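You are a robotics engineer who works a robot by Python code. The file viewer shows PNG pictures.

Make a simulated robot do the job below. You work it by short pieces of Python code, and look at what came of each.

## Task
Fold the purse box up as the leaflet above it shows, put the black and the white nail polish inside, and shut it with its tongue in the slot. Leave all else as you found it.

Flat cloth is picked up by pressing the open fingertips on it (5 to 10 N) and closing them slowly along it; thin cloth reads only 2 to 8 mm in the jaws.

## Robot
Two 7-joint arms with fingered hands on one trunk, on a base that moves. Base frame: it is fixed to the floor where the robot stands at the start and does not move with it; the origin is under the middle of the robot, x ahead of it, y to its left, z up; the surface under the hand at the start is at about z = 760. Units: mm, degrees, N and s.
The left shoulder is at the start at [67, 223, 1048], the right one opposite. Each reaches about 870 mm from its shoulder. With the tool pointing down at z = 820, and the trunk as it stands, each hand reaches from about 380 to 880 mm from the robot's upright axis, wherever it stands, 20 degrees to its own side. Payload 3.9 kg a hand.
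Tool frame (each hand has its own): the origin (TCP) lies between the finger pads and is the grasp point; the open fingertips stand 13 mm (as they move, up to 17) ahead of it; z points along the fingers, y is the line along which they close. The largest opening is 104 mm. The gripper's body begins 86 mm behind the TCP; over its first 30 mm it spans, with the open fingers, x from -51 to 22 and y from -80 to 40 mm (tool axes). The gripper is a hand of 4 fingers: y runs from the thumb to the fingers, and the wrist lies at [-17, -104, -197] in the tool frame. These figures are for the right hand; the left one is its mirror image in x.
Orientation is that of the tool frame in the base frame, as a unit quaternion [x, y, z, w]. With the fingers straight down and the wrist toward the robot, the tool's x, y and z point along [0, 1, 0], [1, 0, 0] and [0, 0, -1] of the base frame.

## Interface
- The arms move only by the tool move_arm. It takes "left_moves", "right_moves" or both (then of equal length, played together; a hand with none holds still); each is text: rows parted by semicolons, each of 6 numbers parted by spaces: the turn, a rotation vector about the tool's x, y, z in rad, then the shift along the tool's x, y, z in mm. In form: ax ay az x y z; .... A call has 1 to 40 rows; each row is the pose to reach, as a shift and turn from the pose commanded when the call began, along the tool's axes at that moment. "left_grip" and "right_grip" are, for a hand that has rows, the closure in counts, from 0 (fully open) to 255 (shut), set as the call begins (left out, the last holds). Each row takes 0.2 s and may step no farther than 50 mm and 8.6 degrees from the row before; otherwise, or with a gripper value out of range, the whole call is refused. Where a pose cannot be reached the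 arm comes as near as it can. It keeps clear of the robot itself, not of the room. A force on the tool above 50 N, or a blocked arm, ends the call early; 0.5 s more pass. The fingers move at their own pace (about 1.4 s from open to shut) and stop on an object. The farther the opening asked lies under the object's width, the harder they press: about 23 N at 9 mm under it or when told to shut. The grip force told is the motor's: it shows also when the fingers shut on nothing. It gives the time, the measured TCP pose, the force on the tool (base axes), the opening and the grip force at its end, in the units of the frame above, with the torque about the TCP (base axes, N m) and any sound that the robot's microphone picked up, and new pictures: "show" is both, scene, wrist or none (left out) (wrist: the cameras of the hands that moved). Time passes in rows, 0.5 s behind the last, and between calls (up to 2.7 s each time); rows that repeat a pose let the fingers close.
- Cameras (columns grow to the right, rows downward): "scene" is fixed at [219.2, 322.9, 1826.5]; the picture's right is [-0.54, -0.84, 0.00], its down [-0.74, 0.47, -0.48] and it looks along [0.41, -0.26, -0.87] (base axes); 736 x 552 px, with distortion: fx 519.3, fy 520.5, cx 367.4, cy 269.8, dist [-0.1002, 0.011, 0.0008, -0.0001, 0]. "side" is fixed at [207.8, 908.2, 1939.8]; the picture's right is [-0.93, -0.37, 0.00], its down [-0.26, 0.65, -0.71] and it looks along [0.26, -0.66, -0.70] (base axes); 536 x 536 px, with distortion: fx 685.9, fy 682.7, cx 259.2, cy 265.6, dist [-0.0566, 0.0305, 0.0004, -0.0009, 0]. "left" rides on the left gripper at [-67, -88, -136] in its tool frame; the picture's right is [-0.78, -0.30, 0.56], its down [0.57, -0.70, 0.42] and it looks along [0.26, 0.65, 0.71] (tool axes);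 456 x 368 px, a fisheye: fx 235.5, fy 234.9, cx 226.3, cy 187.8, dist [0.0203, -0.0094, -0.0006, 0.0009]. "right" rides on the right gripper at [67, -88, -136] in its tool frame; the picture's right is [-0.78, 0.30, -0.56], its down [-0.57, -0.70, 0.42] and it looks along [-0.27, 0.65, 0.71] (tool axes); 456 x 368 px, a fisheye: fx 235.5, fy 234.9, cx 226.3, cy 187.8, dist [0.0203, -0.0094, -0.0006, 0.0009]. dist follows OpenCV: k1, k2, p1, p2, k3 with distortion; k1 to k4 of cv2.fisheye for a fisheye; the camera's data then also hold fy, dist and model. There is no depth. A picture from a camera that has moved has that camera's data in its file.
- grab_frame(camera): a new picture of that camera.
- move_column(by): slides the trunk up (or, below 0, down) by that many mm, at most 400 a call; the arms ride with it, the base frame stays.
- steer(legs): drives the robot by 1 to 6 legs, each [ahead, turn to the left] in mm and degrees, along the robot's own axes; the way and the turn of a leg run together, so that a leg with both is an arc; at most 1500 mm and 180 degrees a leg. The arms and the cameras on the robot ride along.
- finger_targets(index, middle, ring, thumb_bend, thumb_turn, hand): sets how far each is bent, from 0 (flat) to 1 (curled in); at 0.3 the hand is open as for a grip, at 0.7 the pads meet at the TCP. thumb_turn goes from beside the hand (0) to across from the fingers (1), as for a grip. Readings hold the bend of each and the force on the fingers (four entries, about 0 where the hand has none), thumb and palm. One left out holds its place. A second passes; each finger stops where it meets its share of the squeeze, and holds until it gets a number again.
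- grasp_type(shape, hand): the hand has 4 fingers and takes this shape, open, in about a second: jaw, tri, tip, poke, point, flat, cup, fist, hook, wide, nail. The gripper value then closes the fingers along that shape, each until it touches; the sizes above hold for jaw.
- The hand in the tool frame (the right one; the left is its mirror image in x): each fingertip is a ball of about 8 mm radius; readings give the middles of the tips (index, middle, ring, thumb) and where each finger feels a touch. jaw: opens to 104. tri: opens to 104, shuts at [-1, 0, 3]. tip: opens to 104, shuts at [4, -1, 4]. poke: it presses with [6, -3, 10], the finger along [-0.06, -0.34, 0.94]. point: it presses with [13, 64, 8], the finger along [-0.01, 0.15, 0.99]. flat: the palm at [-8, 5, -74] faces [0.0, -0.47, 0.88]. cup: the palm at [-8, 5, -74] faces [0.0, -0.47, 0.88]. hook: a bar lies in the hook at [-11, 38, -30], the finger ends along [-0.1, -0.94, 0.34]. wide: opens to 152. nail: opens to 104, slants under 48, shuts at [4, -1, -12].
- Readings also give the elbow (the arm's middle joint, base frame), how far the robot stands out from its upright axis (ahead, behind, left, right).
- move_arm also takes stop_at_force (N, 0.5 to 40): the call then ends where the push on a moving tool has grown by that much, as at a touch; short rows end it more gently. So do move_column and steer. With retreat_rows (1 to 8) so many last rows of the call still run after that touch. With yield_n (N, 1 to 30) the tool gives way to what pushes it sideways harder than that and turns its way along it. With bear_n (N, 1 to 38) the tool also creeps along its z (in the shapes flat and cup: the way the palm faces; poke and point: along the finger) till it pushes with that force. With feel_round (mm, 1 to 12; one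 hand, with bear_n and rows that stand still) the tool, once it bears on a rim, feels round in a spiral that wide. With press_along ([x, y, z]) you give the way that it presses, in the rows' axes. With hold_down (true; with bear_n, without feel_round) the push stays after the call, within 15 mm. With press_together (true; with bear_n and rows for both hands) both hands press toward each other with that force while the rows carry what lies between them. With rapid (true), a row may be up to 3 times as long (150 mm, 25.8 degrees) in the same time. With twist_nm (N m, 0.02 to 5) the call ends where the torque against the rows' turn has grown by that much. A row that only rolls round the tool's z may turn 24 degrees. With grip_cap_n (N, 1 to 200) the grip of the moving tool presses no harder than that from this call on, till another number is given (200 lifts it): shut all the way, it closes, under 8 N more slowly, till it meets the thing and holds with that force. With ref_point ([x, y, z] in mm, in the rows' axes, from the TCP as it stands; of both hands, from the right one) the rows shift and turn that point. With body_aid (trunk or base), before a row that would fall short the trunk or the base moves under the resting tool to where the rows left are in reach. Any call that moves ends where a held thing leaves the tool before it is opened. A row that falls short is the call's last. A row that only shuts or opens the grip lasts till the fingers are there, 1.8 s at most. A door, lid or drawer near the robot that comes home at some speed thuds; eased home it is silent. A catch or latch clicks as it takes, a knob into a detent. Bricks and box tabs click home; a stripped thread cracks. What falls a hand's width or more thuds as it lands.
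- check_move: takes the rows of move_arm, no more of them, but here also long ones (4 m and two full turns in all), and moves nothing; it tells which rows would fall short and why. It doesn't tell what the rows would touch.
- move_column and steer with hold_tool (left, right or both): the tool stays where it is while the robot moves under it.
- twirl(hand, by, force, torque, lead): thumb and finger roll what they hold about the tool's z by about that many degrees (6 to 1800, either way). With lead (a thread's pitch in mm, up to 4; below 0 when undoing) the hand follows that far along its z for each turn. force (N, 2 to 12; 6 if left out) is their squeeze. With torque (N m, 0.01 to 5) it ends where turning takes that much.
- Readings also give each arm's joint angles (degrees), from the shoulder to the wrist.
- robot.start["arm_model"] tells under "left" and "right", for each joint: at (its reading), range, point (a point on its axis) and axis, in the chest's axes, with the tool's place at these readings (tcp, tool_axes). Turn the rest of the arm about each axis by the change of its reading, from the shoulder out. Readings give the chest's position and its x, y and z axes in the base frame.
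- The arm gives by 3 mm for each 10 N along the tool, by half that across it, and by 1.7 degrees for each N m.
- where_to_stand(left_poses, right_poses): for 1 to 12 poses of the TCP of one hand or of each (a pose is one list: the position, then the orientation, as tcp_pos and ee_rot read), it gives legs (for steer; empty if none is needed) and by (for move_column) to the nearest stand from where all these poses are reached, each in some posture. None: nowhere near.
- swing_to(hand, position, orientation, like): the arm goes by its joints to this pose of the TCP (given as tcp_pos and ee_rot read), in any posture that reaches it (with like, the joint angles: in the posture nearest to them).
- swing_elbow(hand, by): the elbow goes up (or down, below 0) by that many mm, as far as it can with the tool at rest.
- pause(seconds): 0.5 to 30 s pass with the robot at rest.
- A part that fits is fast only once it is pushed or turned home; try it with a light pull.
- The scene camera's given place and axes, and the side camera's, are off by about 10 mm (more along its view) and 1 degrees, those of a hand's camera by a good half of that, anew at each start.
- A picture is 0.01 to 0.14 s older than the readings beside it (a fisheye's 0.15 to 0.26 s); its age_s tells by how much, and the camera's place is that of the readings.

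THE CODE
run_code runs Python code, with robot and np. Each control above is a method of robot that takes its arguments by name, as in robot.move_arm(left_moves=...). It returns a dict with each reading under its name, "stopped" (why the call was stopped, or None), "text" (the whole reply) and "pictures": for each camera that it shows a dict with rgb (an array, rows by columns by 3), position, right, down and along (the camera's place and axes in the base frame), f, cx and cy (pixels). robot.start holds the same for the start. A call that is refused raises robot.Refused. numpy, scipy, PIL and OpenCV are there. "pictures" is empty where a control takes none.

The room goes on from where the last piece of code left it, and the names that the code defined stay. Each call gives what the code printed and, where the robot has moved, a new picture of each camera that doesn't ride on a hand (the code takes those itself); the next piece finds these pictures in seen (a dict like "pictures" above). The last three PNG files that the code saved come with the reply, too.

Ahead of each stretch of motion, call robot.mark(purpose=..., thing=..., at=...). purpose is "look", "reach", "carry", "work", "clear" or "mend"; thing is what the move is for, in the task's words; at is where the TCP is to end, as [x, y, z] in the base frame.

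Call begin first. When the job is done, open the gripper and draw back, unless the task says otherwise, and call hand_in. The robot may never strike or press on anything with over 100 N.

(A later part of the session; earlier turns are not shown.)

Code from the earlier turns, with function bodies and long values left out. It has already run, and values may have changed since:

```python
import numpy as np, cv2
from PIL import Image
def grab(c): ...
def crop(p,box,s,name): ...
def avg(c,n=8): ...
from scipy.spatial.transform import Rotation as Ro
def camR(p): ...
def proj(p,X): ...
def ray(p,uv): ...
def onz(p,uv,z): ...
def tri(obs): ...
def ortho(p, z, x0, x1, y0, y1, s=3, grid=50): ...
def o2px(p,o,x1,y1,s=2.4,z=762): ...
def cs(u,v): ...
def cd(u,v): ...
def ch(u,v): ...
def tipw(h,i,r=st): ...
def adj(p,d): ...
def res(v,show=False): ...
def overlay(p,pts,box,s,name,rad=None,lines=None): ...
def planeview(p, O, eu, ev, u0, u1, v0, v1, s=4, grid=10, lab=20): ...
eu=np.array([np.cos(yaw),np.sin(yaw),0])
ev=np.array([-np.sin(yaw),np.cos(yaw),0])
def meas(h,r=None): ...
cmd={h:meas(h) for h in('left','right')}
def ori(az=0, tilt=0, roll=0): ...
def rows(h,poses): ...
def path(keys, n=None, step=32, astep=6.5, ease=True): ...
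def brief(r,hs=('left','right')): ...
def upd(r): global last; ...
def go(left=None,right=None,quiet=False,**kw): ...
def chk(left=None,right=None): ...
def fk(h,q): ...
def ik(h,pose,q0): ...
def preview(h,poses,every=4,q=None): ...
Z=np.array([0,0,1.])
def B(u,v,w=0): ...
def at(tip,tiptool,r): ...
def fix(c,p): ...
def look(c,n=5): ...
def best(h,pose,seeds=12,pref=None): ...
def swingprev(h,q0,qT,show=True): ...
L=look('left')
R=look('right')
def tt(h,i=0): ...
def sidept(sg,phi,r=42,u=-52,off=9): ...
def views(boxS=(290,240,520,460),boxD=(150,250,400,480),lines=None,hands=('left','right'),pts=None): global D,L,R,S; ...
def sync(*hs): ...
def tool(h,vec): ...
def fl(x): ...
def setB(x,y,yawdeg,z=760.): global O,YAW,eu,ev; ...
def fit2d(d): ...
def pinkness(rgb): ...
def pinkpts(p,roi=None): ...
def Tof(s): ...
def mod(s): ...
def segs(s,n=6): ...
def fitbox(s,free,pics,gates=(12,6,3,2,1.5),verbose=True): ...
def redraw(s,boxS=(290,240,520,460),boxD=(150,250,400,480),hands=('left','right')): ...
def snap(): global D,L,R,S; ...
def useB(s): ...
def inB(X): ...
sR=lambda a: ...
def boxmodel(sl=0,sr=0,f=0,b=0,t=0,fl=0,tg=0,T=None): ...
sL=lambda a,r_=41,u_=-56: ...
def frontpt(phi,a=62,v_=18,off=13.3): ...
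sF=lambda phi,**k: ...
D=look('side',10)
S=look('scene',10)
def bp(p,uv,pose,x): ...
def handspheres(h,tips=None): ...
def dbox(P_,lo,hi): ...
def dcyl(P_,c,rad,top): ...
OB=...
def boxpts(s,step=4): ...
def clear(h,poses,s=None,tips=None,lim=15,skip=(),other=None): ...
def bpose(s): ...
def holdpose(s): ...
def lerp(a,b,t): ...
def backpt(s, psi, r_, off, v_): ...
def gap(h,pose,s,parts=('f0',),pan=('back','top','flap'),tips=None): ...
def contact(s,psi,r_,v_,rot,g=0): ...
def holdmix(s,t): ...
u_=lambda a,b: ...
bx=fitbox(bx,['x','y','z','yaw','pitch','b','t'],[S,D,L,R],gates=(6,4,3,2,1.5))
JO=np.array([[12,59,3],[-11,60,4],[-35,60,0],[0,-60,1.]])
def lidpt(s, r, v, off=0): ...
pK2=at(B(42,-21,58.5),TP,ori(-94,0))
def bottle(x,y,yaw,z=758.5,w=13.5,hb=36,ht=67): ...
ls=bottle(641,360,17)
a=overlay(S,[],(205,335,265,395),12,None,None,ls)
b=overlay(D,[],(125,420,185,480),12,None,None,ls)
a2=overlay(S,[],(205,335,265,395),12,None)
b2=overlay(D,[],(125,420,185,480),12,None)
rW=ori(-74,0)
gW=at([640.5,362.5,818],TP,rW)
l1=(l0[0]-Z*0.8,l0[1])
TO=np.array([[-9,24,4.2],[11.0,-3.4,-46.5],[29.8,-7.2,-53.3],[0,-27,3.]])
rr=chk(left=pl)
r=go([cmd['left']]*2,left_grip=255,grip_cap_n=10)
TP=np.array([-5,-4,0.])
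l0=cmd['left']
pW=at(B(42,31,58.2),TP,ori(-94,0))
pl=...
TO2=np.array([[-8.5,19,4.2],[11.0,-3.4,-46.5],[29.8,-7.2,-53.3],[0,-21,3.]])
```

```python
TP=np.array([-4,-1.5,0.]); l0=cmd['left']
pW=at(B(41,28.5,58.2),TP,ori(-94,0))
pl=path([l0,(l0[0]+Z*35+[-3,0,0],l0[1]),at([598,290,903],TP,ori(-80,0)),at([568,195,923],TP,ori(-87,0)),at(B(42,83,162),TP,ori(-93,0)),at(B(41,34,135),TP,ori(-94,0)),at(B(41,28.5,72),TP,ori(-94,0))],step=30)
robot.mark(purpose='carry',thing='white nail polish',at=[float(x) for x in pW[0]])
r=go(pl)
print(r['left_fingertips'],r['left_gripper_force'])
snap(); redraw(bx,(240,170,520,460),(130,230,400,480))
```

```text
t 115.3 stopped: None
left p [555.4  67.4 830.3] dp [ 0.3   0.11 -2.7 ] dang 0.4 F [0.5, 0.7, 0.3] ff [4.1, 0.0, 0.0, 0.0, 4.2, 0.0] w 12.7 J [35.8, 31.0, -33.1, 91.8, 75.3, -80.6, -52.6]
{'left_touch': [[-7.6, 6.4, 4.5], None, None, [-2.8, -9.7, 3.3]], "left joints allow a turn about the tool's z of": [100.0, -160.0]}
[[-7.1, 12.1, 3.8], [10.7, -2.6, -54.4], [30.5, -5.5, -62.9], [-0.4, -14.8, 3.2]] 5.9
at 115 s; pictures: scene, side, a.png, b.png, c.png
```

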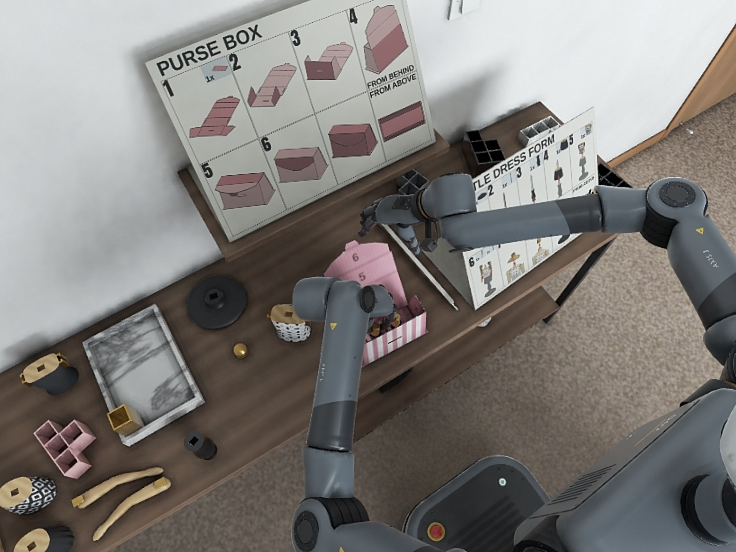

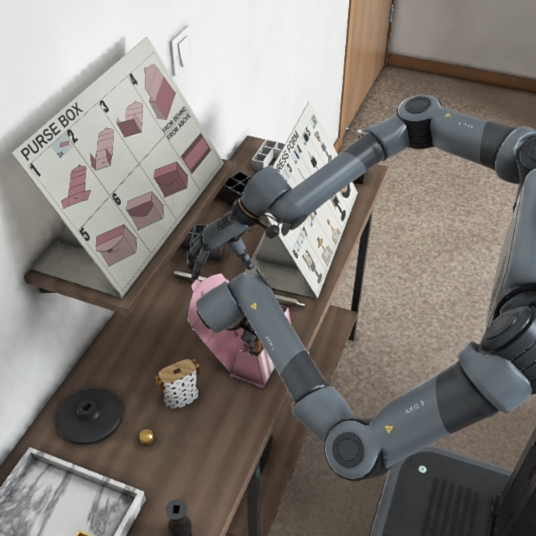

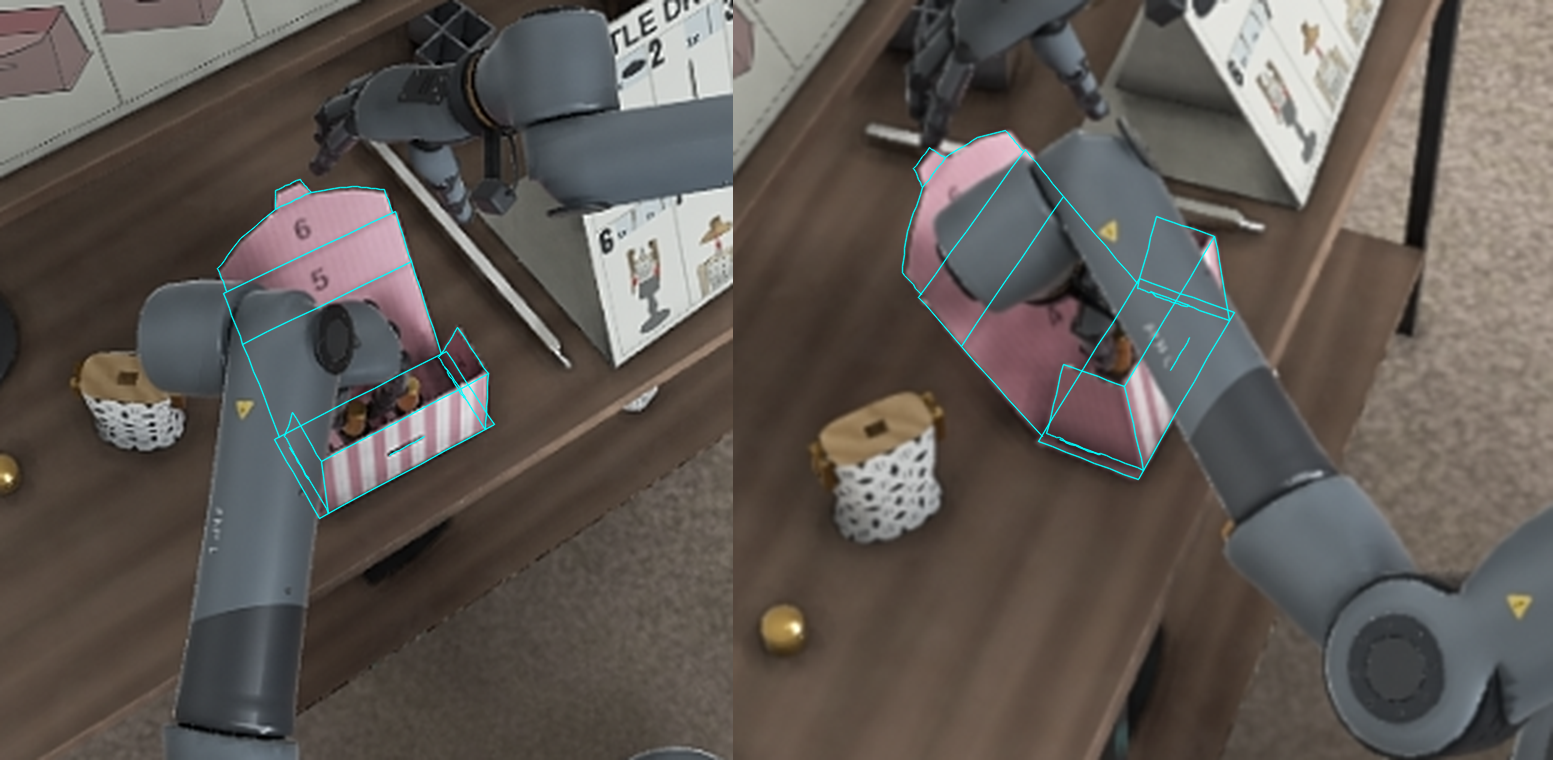

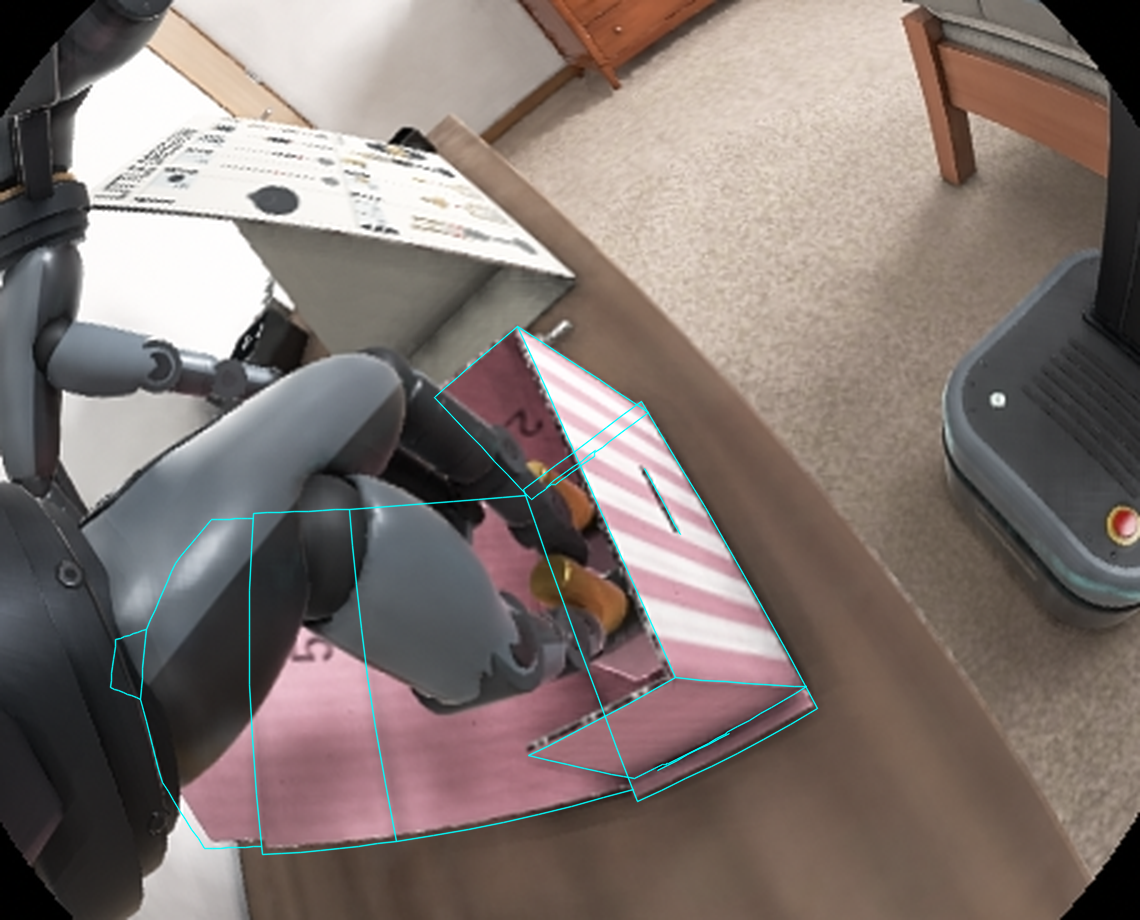

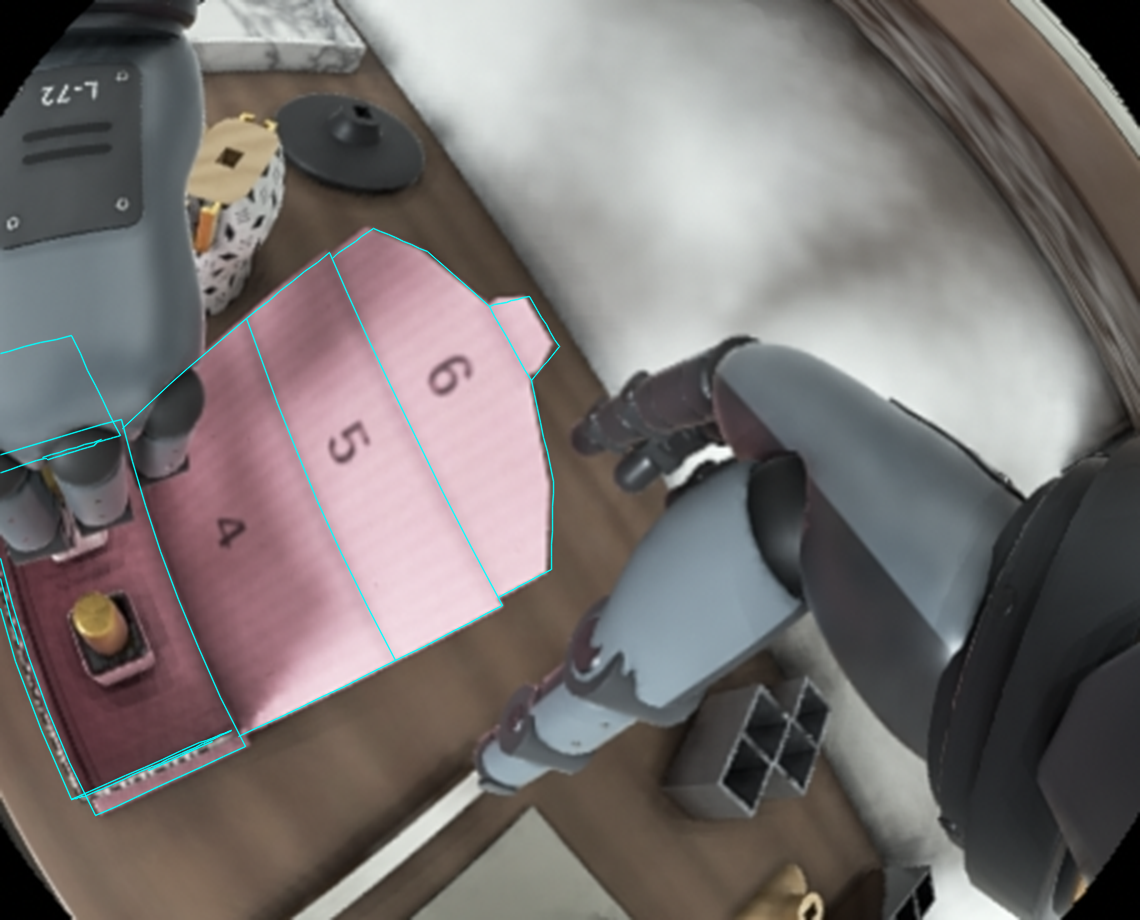

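```python
pW=at(B(41,28.5,59),TP,ori(-94,0))
r=go(path([cmd['left'],pW],n=3),stop_at_force=2.5)
print(r['left_fingertips'],r['left_gripper_force'])
snap()
crop(L,(150,150,350,330),5,'b.png')
print({k:v['range'] for k,v in robot.start['arm_model']['left'].items()} if isinstance(robot.start['arm_model']['left'],dict) and 'range' not in robot.start['arm_model']['left'] and False else robot.start['arm_model']['left'])
```

```text
t 116.3 stopped: None
left p [554.6  65.1 820.7] dp [-0.5  -2.19  0.7 ] dang 0.3 F [-0.5, 0.3, -0.3] ff [6.7, 0.0, 0.0, 0.1, 6.8, 0.0] w 11.2 J [35.5, 30.3, -33.8, 90.4, 74.8, -79.6, -53.4]
{'left_touch': [[-6.7, 6.3, 4.2], None, None, [-0.9, -8.7, 2.4]], "left joints allow a turn about the tool's z of": [100.0, -160.0]}
[[-8.0, 11.1, 3.4], [10.5, -1.9, -57.0], [30.0, -5.2, -64.4], [1.1, -14.1, 3.0]] 7.0
{'at': [-9.59, 49.8, 34.89, 135.77, 60.32, -96.3, 15.07], 'range': [[-66.0, 170.0], [-23.0, 147.0], [-147.0, 147.0], [2.0, 144.0], [-164.0, 164.0], [-115.0, 115.0], [-172.0, 172.0]], 'point': [[69.9, 153.4, 0.1], [66.4, 222.9, 0.4], [54.3, 288.8, -54.6], [51.5, 455.0, -174.0], [143.4, 451.4, -108.1], [318.5, 450.9, 55.7], [351.6, 450.9, 11.8]], 'axis': [[0.0, -0.9553, -0.2956], [0.9861, 0.0492, -0.1589], [0.1402, -0.7604, 0.6341], [0.4905, -0.503, -0.7116], [-0.7004, 0.2584, -0.6654], [-0.2076, -0.9656, -0.1565], [-0.6019, 0.0, 0.7986]], 'slides': [False, False, False, False, False, False, False], 'tcp': [422.9, 434.1, -140.8], 'tool_axes': [[0.0, 1.0, 0.0], [1.0, 0.0, 0.0001], [0.0001, 0.0, -1.0]]}
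at 116 s; pictures: scene, side, b.png
```

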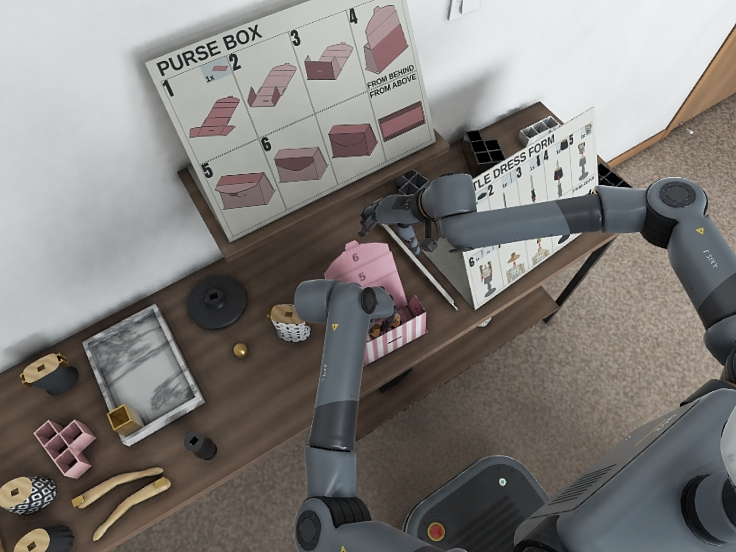

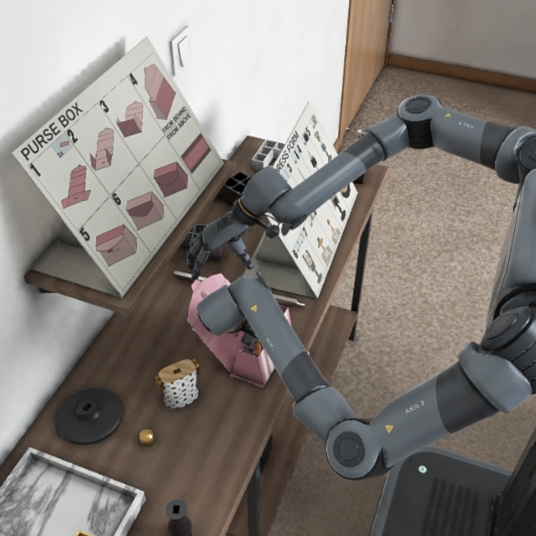

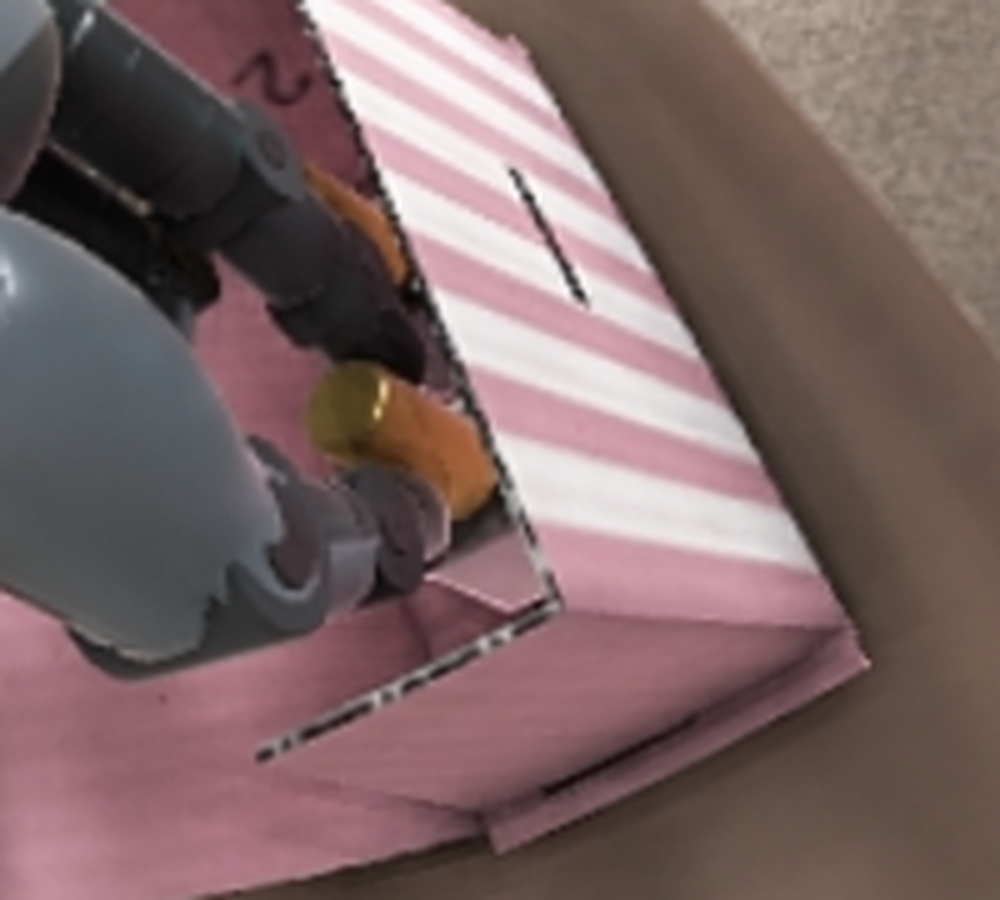

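```python
YW=bx['yaw']
def oriB(phi,daz=0,tilt=0):
    # left hand: y along -v, z leaning forward (+u) by phi
    r=ori(YW-90+daz,tilt); return Ro.from_rotvec(-ev*np.radians(phi))*r
print(np.round(oriB(42).as_matrix(),2))
OB['white']=lambda W,c=B(41,27):np.maximum(np.linalg.norm(W[:,:2]-c[:2],axis=1)-8,W[:,2]-828)
T135=np.array([[-9.8, 30.5, 4.2], [11.0, -3.4, -46.5], [29.8, -7.2, -53.3], [0.0, -33.9, 3.0]])
def wallu(h): return 0.5+h*np.tan(np.radians(9.3))-1
hb=64
brace=at(B(wallu(hb)-8.5-3,-36,hb),T135[0],oriB(60))
l0=cmd['left']; l1=(l0[0]-Z*0.6,l0[1])
pl=[l1,l1]+path([l1,(l0[0]+Z*36+[0,2,0],l0[1]),(B(22,28,120),oriB(12)),(B(-18,14,112),oriB(34)),(brace[0]-eu*16+Z*8,oriB(55)),brace],step=30)
print(len(pl))
clear('left',pl[:8],bx,tips=TO2,lim=20,other=('right',[cmd['right']],JO))
clear('left',pl[8:],bx,tips=T135,lim=25,other=('right',[cmd['right']],JO))
chk(left=pl); q=preview('left',pl)
print([inB(brace[0]+brace[1].apply(t)) for t in T135])
tg=at(B(-8,2,75),[-12,59,3],oriB(42)); q=preview('left',path([brace,tg],n=4),q=q)
# right sweep
def S_(b,t,**k): return {**bx,'b':b,'t':t,**k}
def Aball(b,t,r,off=9.5,v=-36): return lidpt(S_(b,t),r,v,off)
keysA=[(lidpt(S_(50,2),87.5,-36)+eu*12-Z*12,30,S_(50,2)),(lidpt(S_(65,1),87.5,-36)+eu*8-Z*14,31,S_(65,1)),(lidpt(S_(80,1),87.5,-36)+eu*7-Z*18,33,S_(80,1)),(Aball(92,1,66,7),35,S_(92,1)),(Aball(99,4,61,6),37,S_(99,4)),(Aball(99,18,54,5),40,S_(99,18)),(Aball(99,32,48,5),43,S_(99,32)),
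       (Aball(97,48,43,5),46,S_(97,48)),(Aball(93,66,40,5),48,S_(93,66)),(Aball(88,83,38,5),50,S_(88,83)),(Aball(83,97,37,7),50,S_(83,97))]
for P,az,s in keysA:
    ps=at(P,JO[0],ori(az+YW)); print(np.round(inB(P)),end=' ')
    clear('right',[ps],s,tips=JO,lim=22,other=('left',[brace],T135))
    if s['t']>10: clear('left',[brace],s,tips=T135,lim=22)
pa=path([cmd['right']]+[at(P,JO[0],ori(az+YW)) for P,az,s in keysA],n=30); chk(right=pa); preview('right',pa,every=6);
```

```text
[[ 0.74 -0.07  0.67]
 [-0.05 -1.   -0.05]
 [ 0.67 -0.   -0.74]]
16
left clear: [(1.8, 'white', 'f0', 2), (3.5, 'sideL', 'thumb', 1), (4.2, 'black', 'f0', 0), (4.4, 'white', 'thumb', 1), (9.7, 'front', 'f0', 1), (13.5, 'black', 'f1', 1), (16.5, 'white', 'f1', 0), (18.1, 'front', 'thumb', 0)]
left clear: [(0.0, 'front', 'thumb', 7), (2.4, 'front', 'f0', 7), (21.7, 'white', 'thumb', 7)]
every row is in reach
left fingertips at the last pose, as now bent (base frame): [[506.0, 26.0, 827.0], [463.0, 43.0, 874.0], [467.0, 45.0, 894.0], [511.0, 52.0, 835.0]]
0 [ 35.  30. -34.  90.  75. -79. -54.] err 0.0 elb [267. 334. 997.] wr [ 579.  170. 1016.]
4 [ 36.  33. -31.  96.  76. -82. -50.] err 0.0 elb [ 270.  343. 1005.] wr [ 574.  173. 1057.]
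8 [ 16.  40. -32. 126.  53. -67. -50.] err 0.0 elb [174. 390. 971.] wr [ 437.  173. 1061.]
12 [ -1.  35. -40. 128.  22. -42. -59.] err 0.0 elb [ 89. 374. 939.] wr [358. 156. 988.]
15 [ -4.  32. -41. 122.  15. -30. -64.] err 0.0 elb [ 73. 361. 931.] wr [354. 154. 948.]
[array([ -1.52, -36.  ,  64.  ]), array([-35.03,  -2.1 , 107.36]), array([-31.52,   1.7 , 127.04]), array([ 2.34, 28.4 , 73.09])]
0 [ -2.  35. -40. 124.  20. -33. -63.] err 0.0 elb [ 81. 374. 939.] wr [361. 165. 959.]
3 [  5.  48. -33. 127.  45. -44. -60.] err 0.0 elb [118. 425. 983.] wr [ 400.  217. 1004.]
[201. -36. 126.] right clear: [(-0.3, 'flap', 'f0', 0), (12.4, 'tongue', 'f0', 0), (16.9, 'flap', 'f1', 0)]
[159. -36. 148.] right clear: [(-3.5, 'flap', 'f0', 0), (12.0, 'tongue', 'f0', 0), (12.6, 'flap', 'f1', 0)]
[113. -36. 158.] right clear: [(-7.0, 'flap', 'f0', 0), (10.7, 'flap', 'f1', 0), (12.6, 'tongue', 'f0', 0), (15.3, 'top', 'f0', 0)]
[ 77. -36. 157.] right clear: [(-6.8, 'flap', 'f0', 0), (9.9, 'top', 'f0', 0), (10.9, 'flap', 'f1', 0), (13.7, 'tongue', 'f0', 0), (16.8, 'top', 'f1', 0)]
[ 55. -36. 150.] right clear: [(-4.3, 'flap', 'f0', 0), (4.9, 'top', 'f0', 0), (10.1, 'flap', 'f1', 0), (12.1, 'top', 'f1', 0), (14.6, 'tongue', 'f0', 0)]
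[ 43. -36. 140.] right clear: [(-4.9, 'flap', 'f0', 0), (-1.6, 'top', 'f0', 0), (8.4, 'top', 'f1', 0), (8.5, 'flap', 'f1', 0), (19.0, 'tongue', 'f0', 0)]
left clear: [(0.0, 'front', 'thumb', 0), (2.4, 'front', 'f0', 0), (21.7, 'white', 'thumb', 0)]
[ 35. -36. 129.] right clear: [(-4.9, 'flap', 'f0', 0), (-4.7, 'top', 'f0', 0), (6.7, 'top', 'f1', 0), (10.1, 'flap', 'f1', 0), (21.7, 'top', 'f2', 0)]
left clear: [(0.0, 'front', 'thumb', 0), (2.4, 'front', 'f0', 0), (21.7, 'white', 'thumb', 0)]
[ 34. -36. 119.] right clear: [(-4.9, 'top', 'f0', 0), (-3.1, 'flap', 'f0', 0), (4.1, 'top', 'f1', 0), (13.8, 'flap', 'f1', 0), (17.3, 'top', 'f2', 0), (21.6, 'back', 'f1', 0), (21.9, 'back', 'f2', 0)]
left clear: [(0.0, 'front', 'thumb', 0), (2.4, 'front', 'f0', 0), (10.2, 'flap', 'f2', 0), (12.8, 'tongue', 'f2', 0), (21.7, 'white', 'thumb', 0), (21.9, 'tongue', 'palm', 0)]
[ 37. -36. 109.] right clear: [(-5.0, 'top', 'f0', 0), (-0.9, 'flap', 'f0', 0), (0.5, 'top', 'f1', 0), (10.6, 'top', 'f2', 0), (12.0, 'back', 'f2', 0), (15.3, 'back', 'f1', 0), (16.6, 'flap', 'f1', 0), (20.7, 'sideR', 'f2', 0)]
left clear: [(-7.1, 'tongue', 'f2', 0), (-6.2, 'flap', 'f2', 0), (0.0, 'front', 'thumb', 0), (2.4, 'front', 'f0', 0), (12.6, 'tongue', 'f1', 0), (14.2, 'flap', 'f1', 0), (20.0, 'tongue', 'palm', 0), (21.7, 'white', 'thumb', 0)]
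[ 43. -36. 101.] right clear: [(-5.0, 'top', 'f0', 0), (-2.9, 'top', 'f1', 0), (0.8, 'flap', 'f0', 0), (3.8, 'top', 'f2', 0), (3.9, 'back', 'f2', 0), (11.0, 'back', 'f1', 0), (18.5, 'flap', 'f1', 0), (18.5, 'sideR', 'f1', 0), (19.1, 'sideR', 'f2', 0)]
left clear: [(-3.5, 'tongue', 'f1', 0), (0.0, 'front', 'thumb', 0), (2.4, 'front', 'f0', 0), (6.6, 'flap', 'f2', 0), (6.8, 'flap', 'f1', 0), (7.1, 'tongue', 'f2', 0), (12.3, 'flap', 'thumb', 0), (17.3, 'tongue', 'thumb', 0), (21.7, 'white', 'thumb', 0)]
[ 51. -36.  97.] right clear: [(-3.7, 'top', 'f1', 0), (-3.0, 'top', 'f0', 0), (0.0, 'back', 'f2', 0), (0.0, 'top', 'f2', 0), (2.7, 'flap', 'f0', 0), (9.7, 'back', 'f1', 0), (18.0, 'sideR', 'f1', 0), (19.4, 'flap', 'f1', 0), (20.8, 'black', 'f0', 0)]
left clear: [(0.0, 'front', 'thumb', 0), (2.4, 'front', 'f0', 0), (4.8, 'flap', 'thumb', 0), (9.1, 'tongue', 'f1', 0), (10.7, 'tongue', 'thumb', 0), (13.8, 'flap', 'f0', 0), (15.0, 'flap', 'f1', 0), (21.6, 'tongue', 'f0', 0), (21.7, 'white', 'thumb', 0)]
every row is in reach
right fingertips at the last pose, as now bent (base frame): [[558.0, 4.0, 858.0], [574.0, -12.0, 857.0], [592.0, -28.0, 860.0], [483.0, -90.0, 860.0]]
0 [ 72.  47. -82.  91.  58. -44.  44.] err 0.0 elb [ 344. -354. 1161.] wr [ 589. -112. 1090.]
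6 [ 70.  50. -82.  99.  51. -48.  53.] err 0.0 elb [ 336. -369. 1159.] wr [ 557. -103. 1093.]
12 [ 70.  57. -81. 113.  48. -52.  57.] err 0.0 elb [ 317. -398. 1172.] wr [ 503. -104. 1117.]
18 [ 66.  63. -82. 127.  42. -53.  61.] err 0.0 elb [ 294. -424. 1171.] wr [ 439. -109. 1111.]
24 [ 64.  64. -85. 125.  42. -43.  50.] err 0.0 elb [ 287. -430. 1162.] wr [ 442. -128. 1073.]
29 [ 64.  62. -87. 119.  45. -39.  44.] err 0.0 elb [ 293. -423. 1160.] wr [ 464. -134. 1057.]
at 116 s; pictures: scene, side
```

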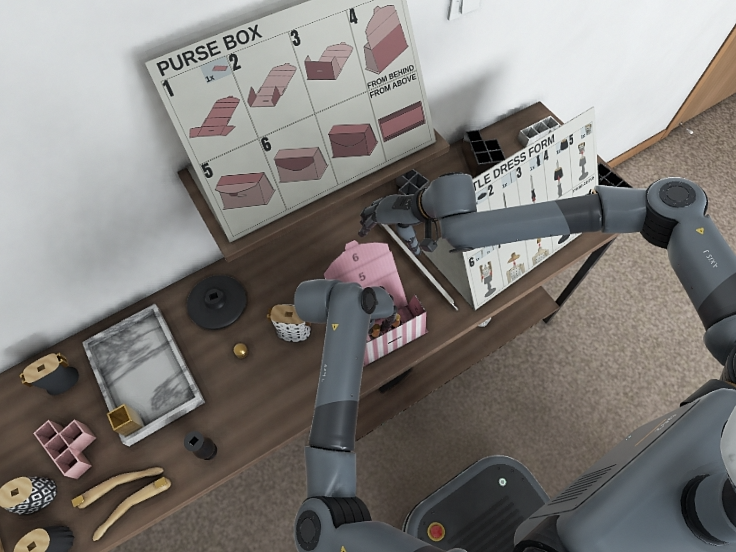

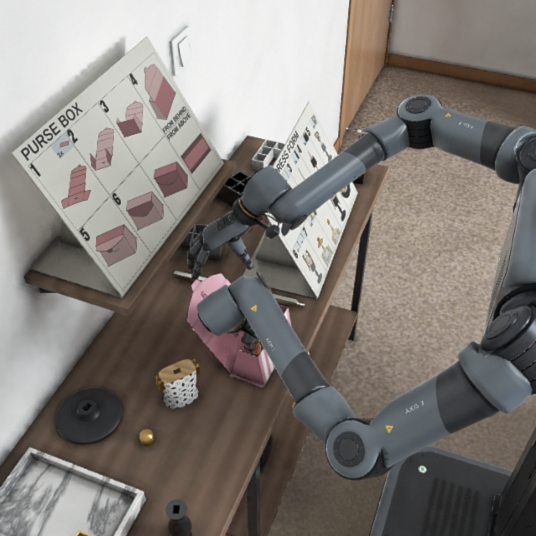

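```python
brace=at(B(wallu(hb)-8.5,-36,hb),T135[0],oriB(60,4))
pre=(brace[0]-eu*5,brace[1])
pl=[l1,l1]+path([l1,(l0[0]+Z*36+[0,2,0],l0[1]),(B(22,28,120),oriB(12)),(B(-18,14,112),oriB(34,2)),(brace[0]-eu*18+Z*8,oriB(55,4)),pre],step=30)
robot.mark(purpose='reach',thing='front wall of the purse box',at=[float(x) for x in brace[0]])
r=go(pl,left_grip=185)
print(r['left_fingertips'])
snap(); redraw(bx,(240,170,520,460),(130,230,400,480))
```

```text
t 121.0 stopped: None
left p [505.5  36.5 832.8] dp [ 0.87 -2.4  -0.92] dang 0.3 F [-1.3, 0.4, 0.5] ff [0.0, 0.0, 0.0, 0.1, 0.0, 0.1] w 27.3 J [-4.9, 32.4, -41.6, 121.5, 12.9, -26.4, -60.2]
{"left joints allow a turn about the tool's z of": [230.0, -60.0]}
[[-9.7, 20.9, 3.5], [11.0, -3.8, -46.0], [30.0, -7.0, -53.9], [0.4, -22.7, 2.7]]
at 121 s; pictures: scene, side, a.png, b.png, c.png
```

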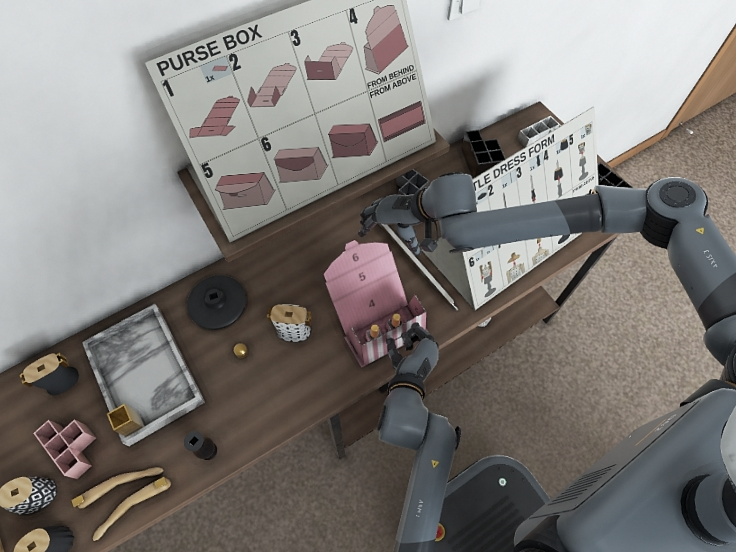

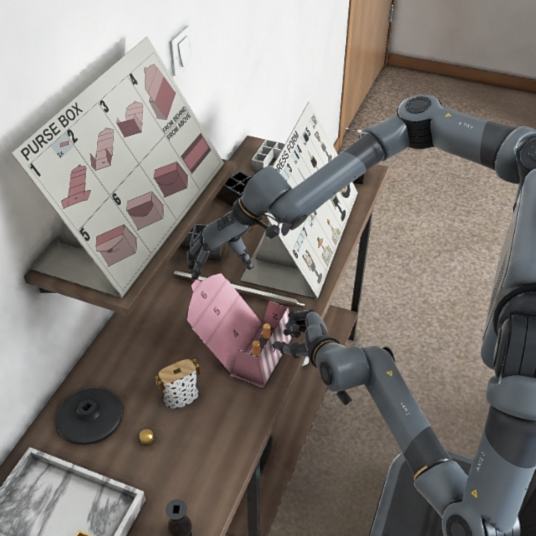

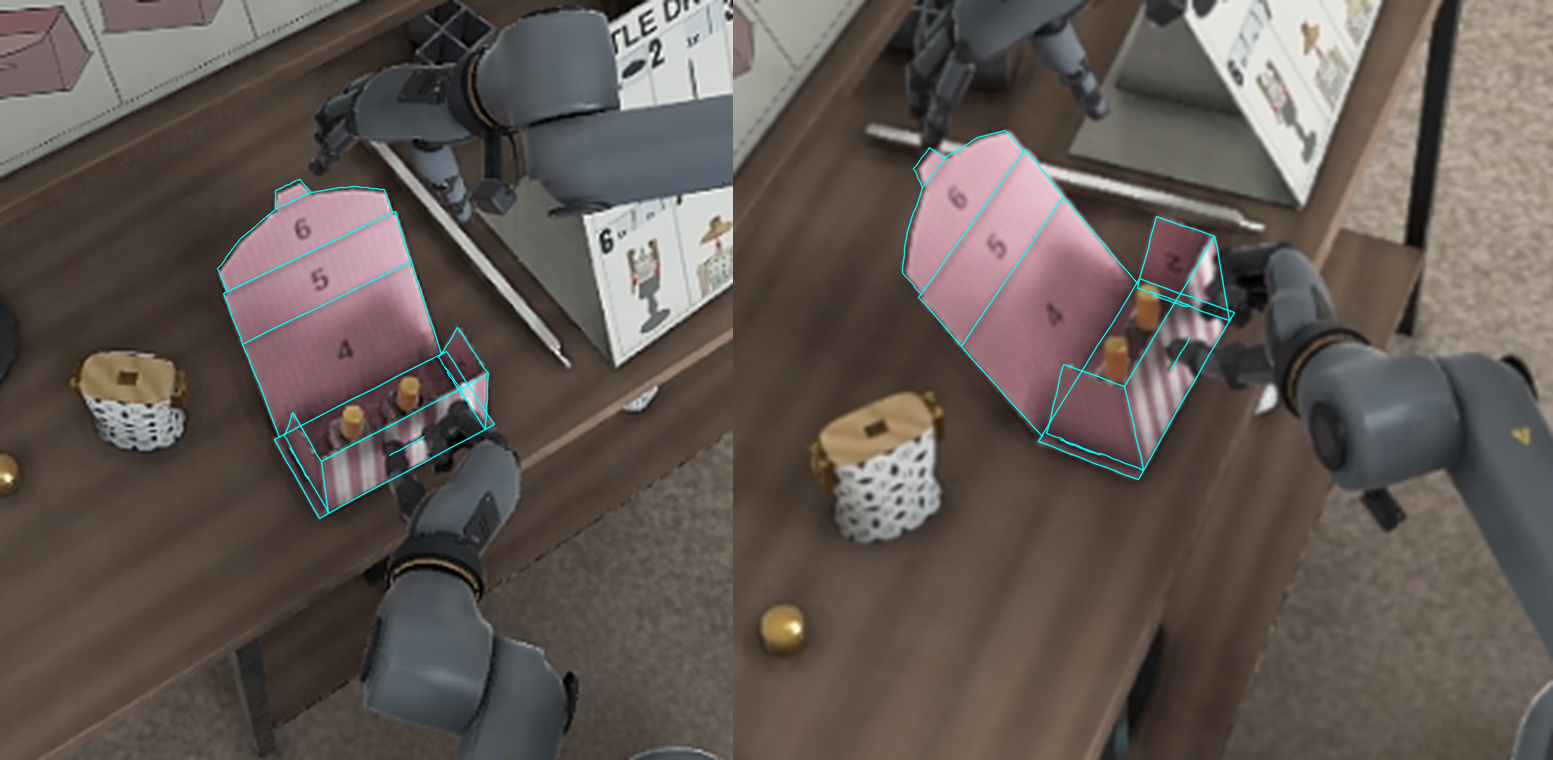

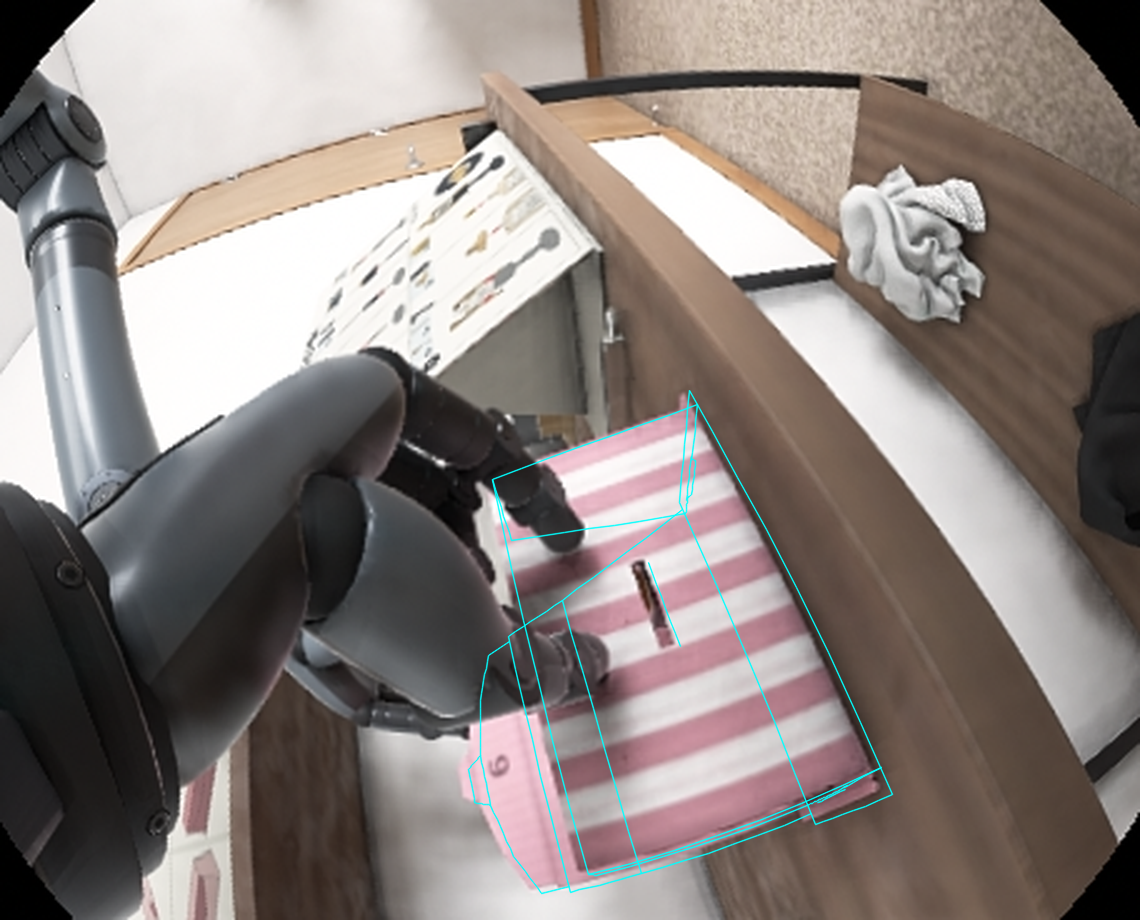

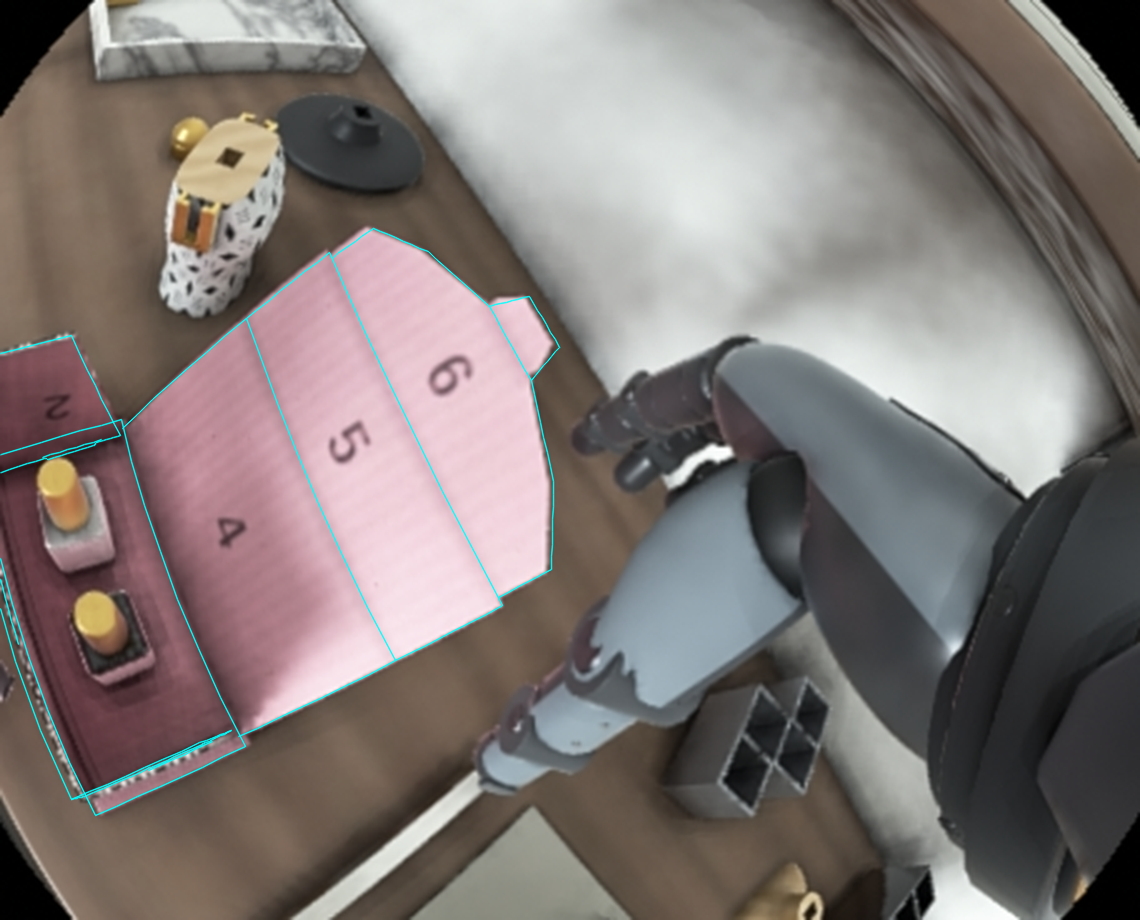

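```python
Lh=look('left',12)
ew=eu*np.sin(np.radians(9.3))+Z*np.cos(np.radians(9.3))
im=planeview(Lh,B(-0.5,0,0),ew,ev,-10,100,-90,90,s=8,grid=10,lab=10)
Image.fromarray(im).save('a.png')
crop(Lh,(235,210,295,270),14,'b.png')
print(inB(Lh['position']))
```

```text
[-163.13   78.19   75.97]
at 121 s; pictures: a.png, b.png
```

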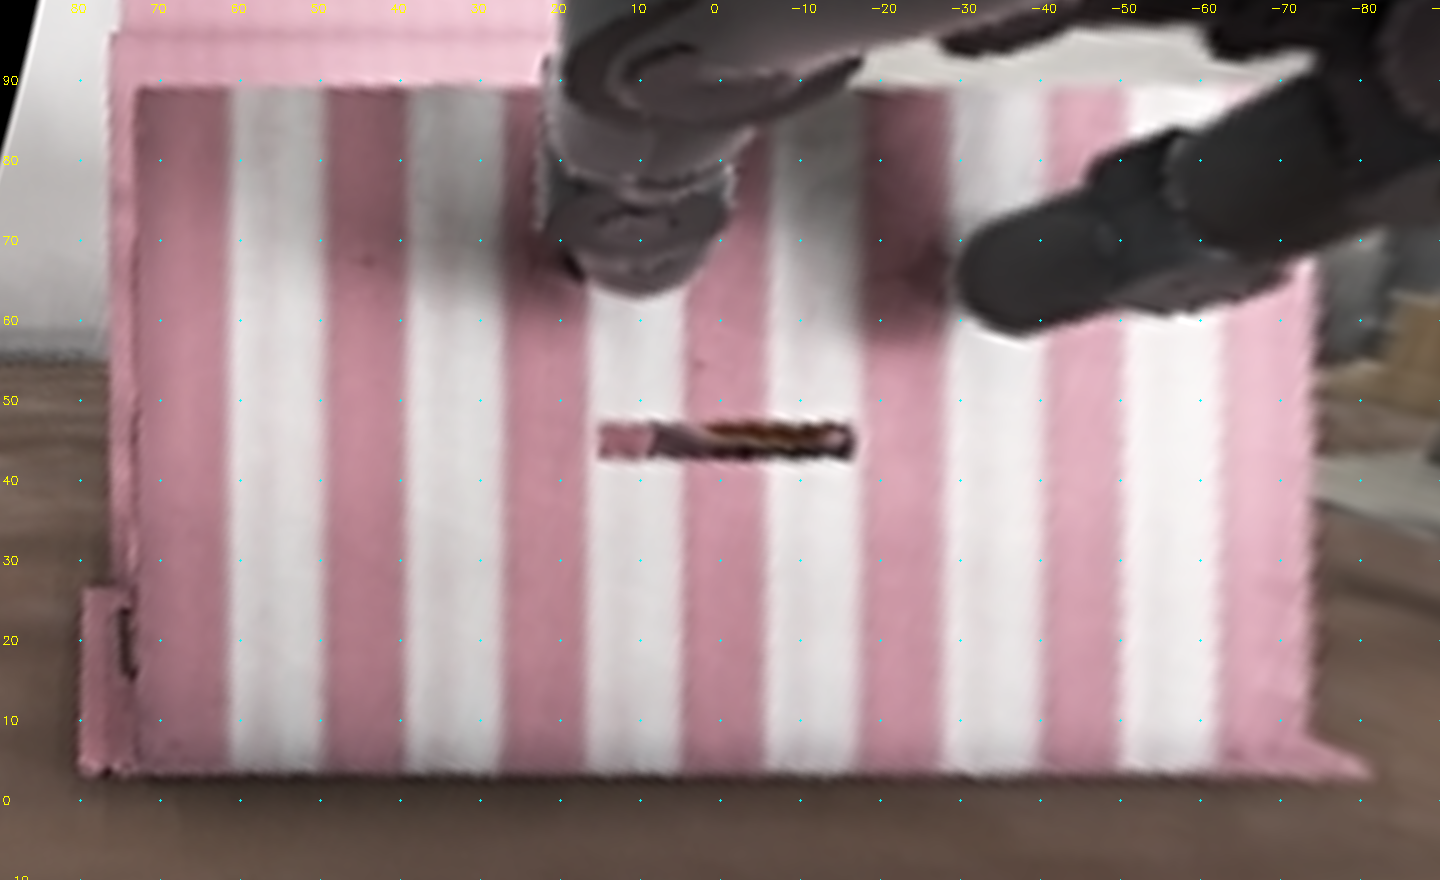

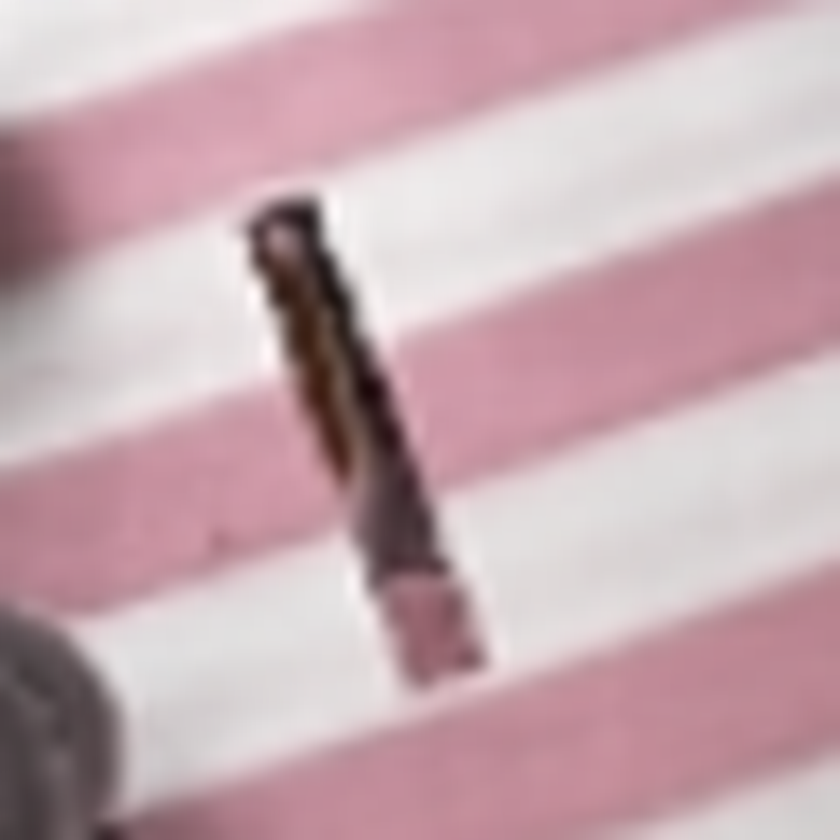

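```python
KA=[at(P,JO[0],ori(az+YW)) for P,az,s in keysA]
pa=path([cmd['right']]+KA[:7],n=19)
b1=(brace[0]-eu*1+ev*2,brace[1])
pb=path([cmd['left'],b1],n=2)
robot.mark(purpose='work',thing='back and top of the purse box',at=[float(x) for x in pa[-1][0]])
r=go(pb,pa,left_grip=135)
print(r['left_fingertips'],r['right_fingertips'])
snap()
s1=fitbox({**bx,'b':99,'t':30},['b','t','fl'],[S,D,R])
redraw(s1,(280,230,480,420),(160,230,360,430))
```

```text
t 125.2 stopped: None
left p [507.6  39.1 833.6] dp [-1.16 -1.51 -0.12] dang 0.3 F [-0.8, 0.2, 0.4] ff [0.1, 0.1, 0.0, 0.0, 0.8, 0.0] w 49.4 J [-4.4, 32.6, -41.5, 120.7, 13.5, -25.9, -60.2]
right p [503.9 -41.5 894. ] dp [ 1.47 -0.23  1.11] dang 0.6 F [0.7, -0.3, 1.2] ff [1.9, 0.0, 0.0, 0.0, 0.0, 0.0] w 103.0 J [63.1, 63.9, -83.4, 126.7, 39.1, -47.8, 56.1]
{'left_touch': [None, None, None, [7.0, -37.0, 11.9]], 'right_touch': [[15.8, 53.4, 6.3], None, None, None], "left joints allow a turn about the tool's z of": [110.0, -60.0], "right joints allow a turn about the tool's z of": [120.0, -210.0]}
[[-10.1, 30.4, 5.2], [11.0, -3.8, -46.0], [30.0, -7.0, -53.9], [0.5, -33.3, 2.4]] [[12.5, 57.6, 2.6], [-11.6, 58.7, 3.6], [-35.3, 60.0, 0.3], [0.4, -60.5, 0.4]]
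{'b': 99.5, 't': 28.1, 'fl': 3.1} [('scene', 105), ('side', 141), ('right', 324)]
at 125 s; pictures: scene, side, a.png, b.png, c.png
```

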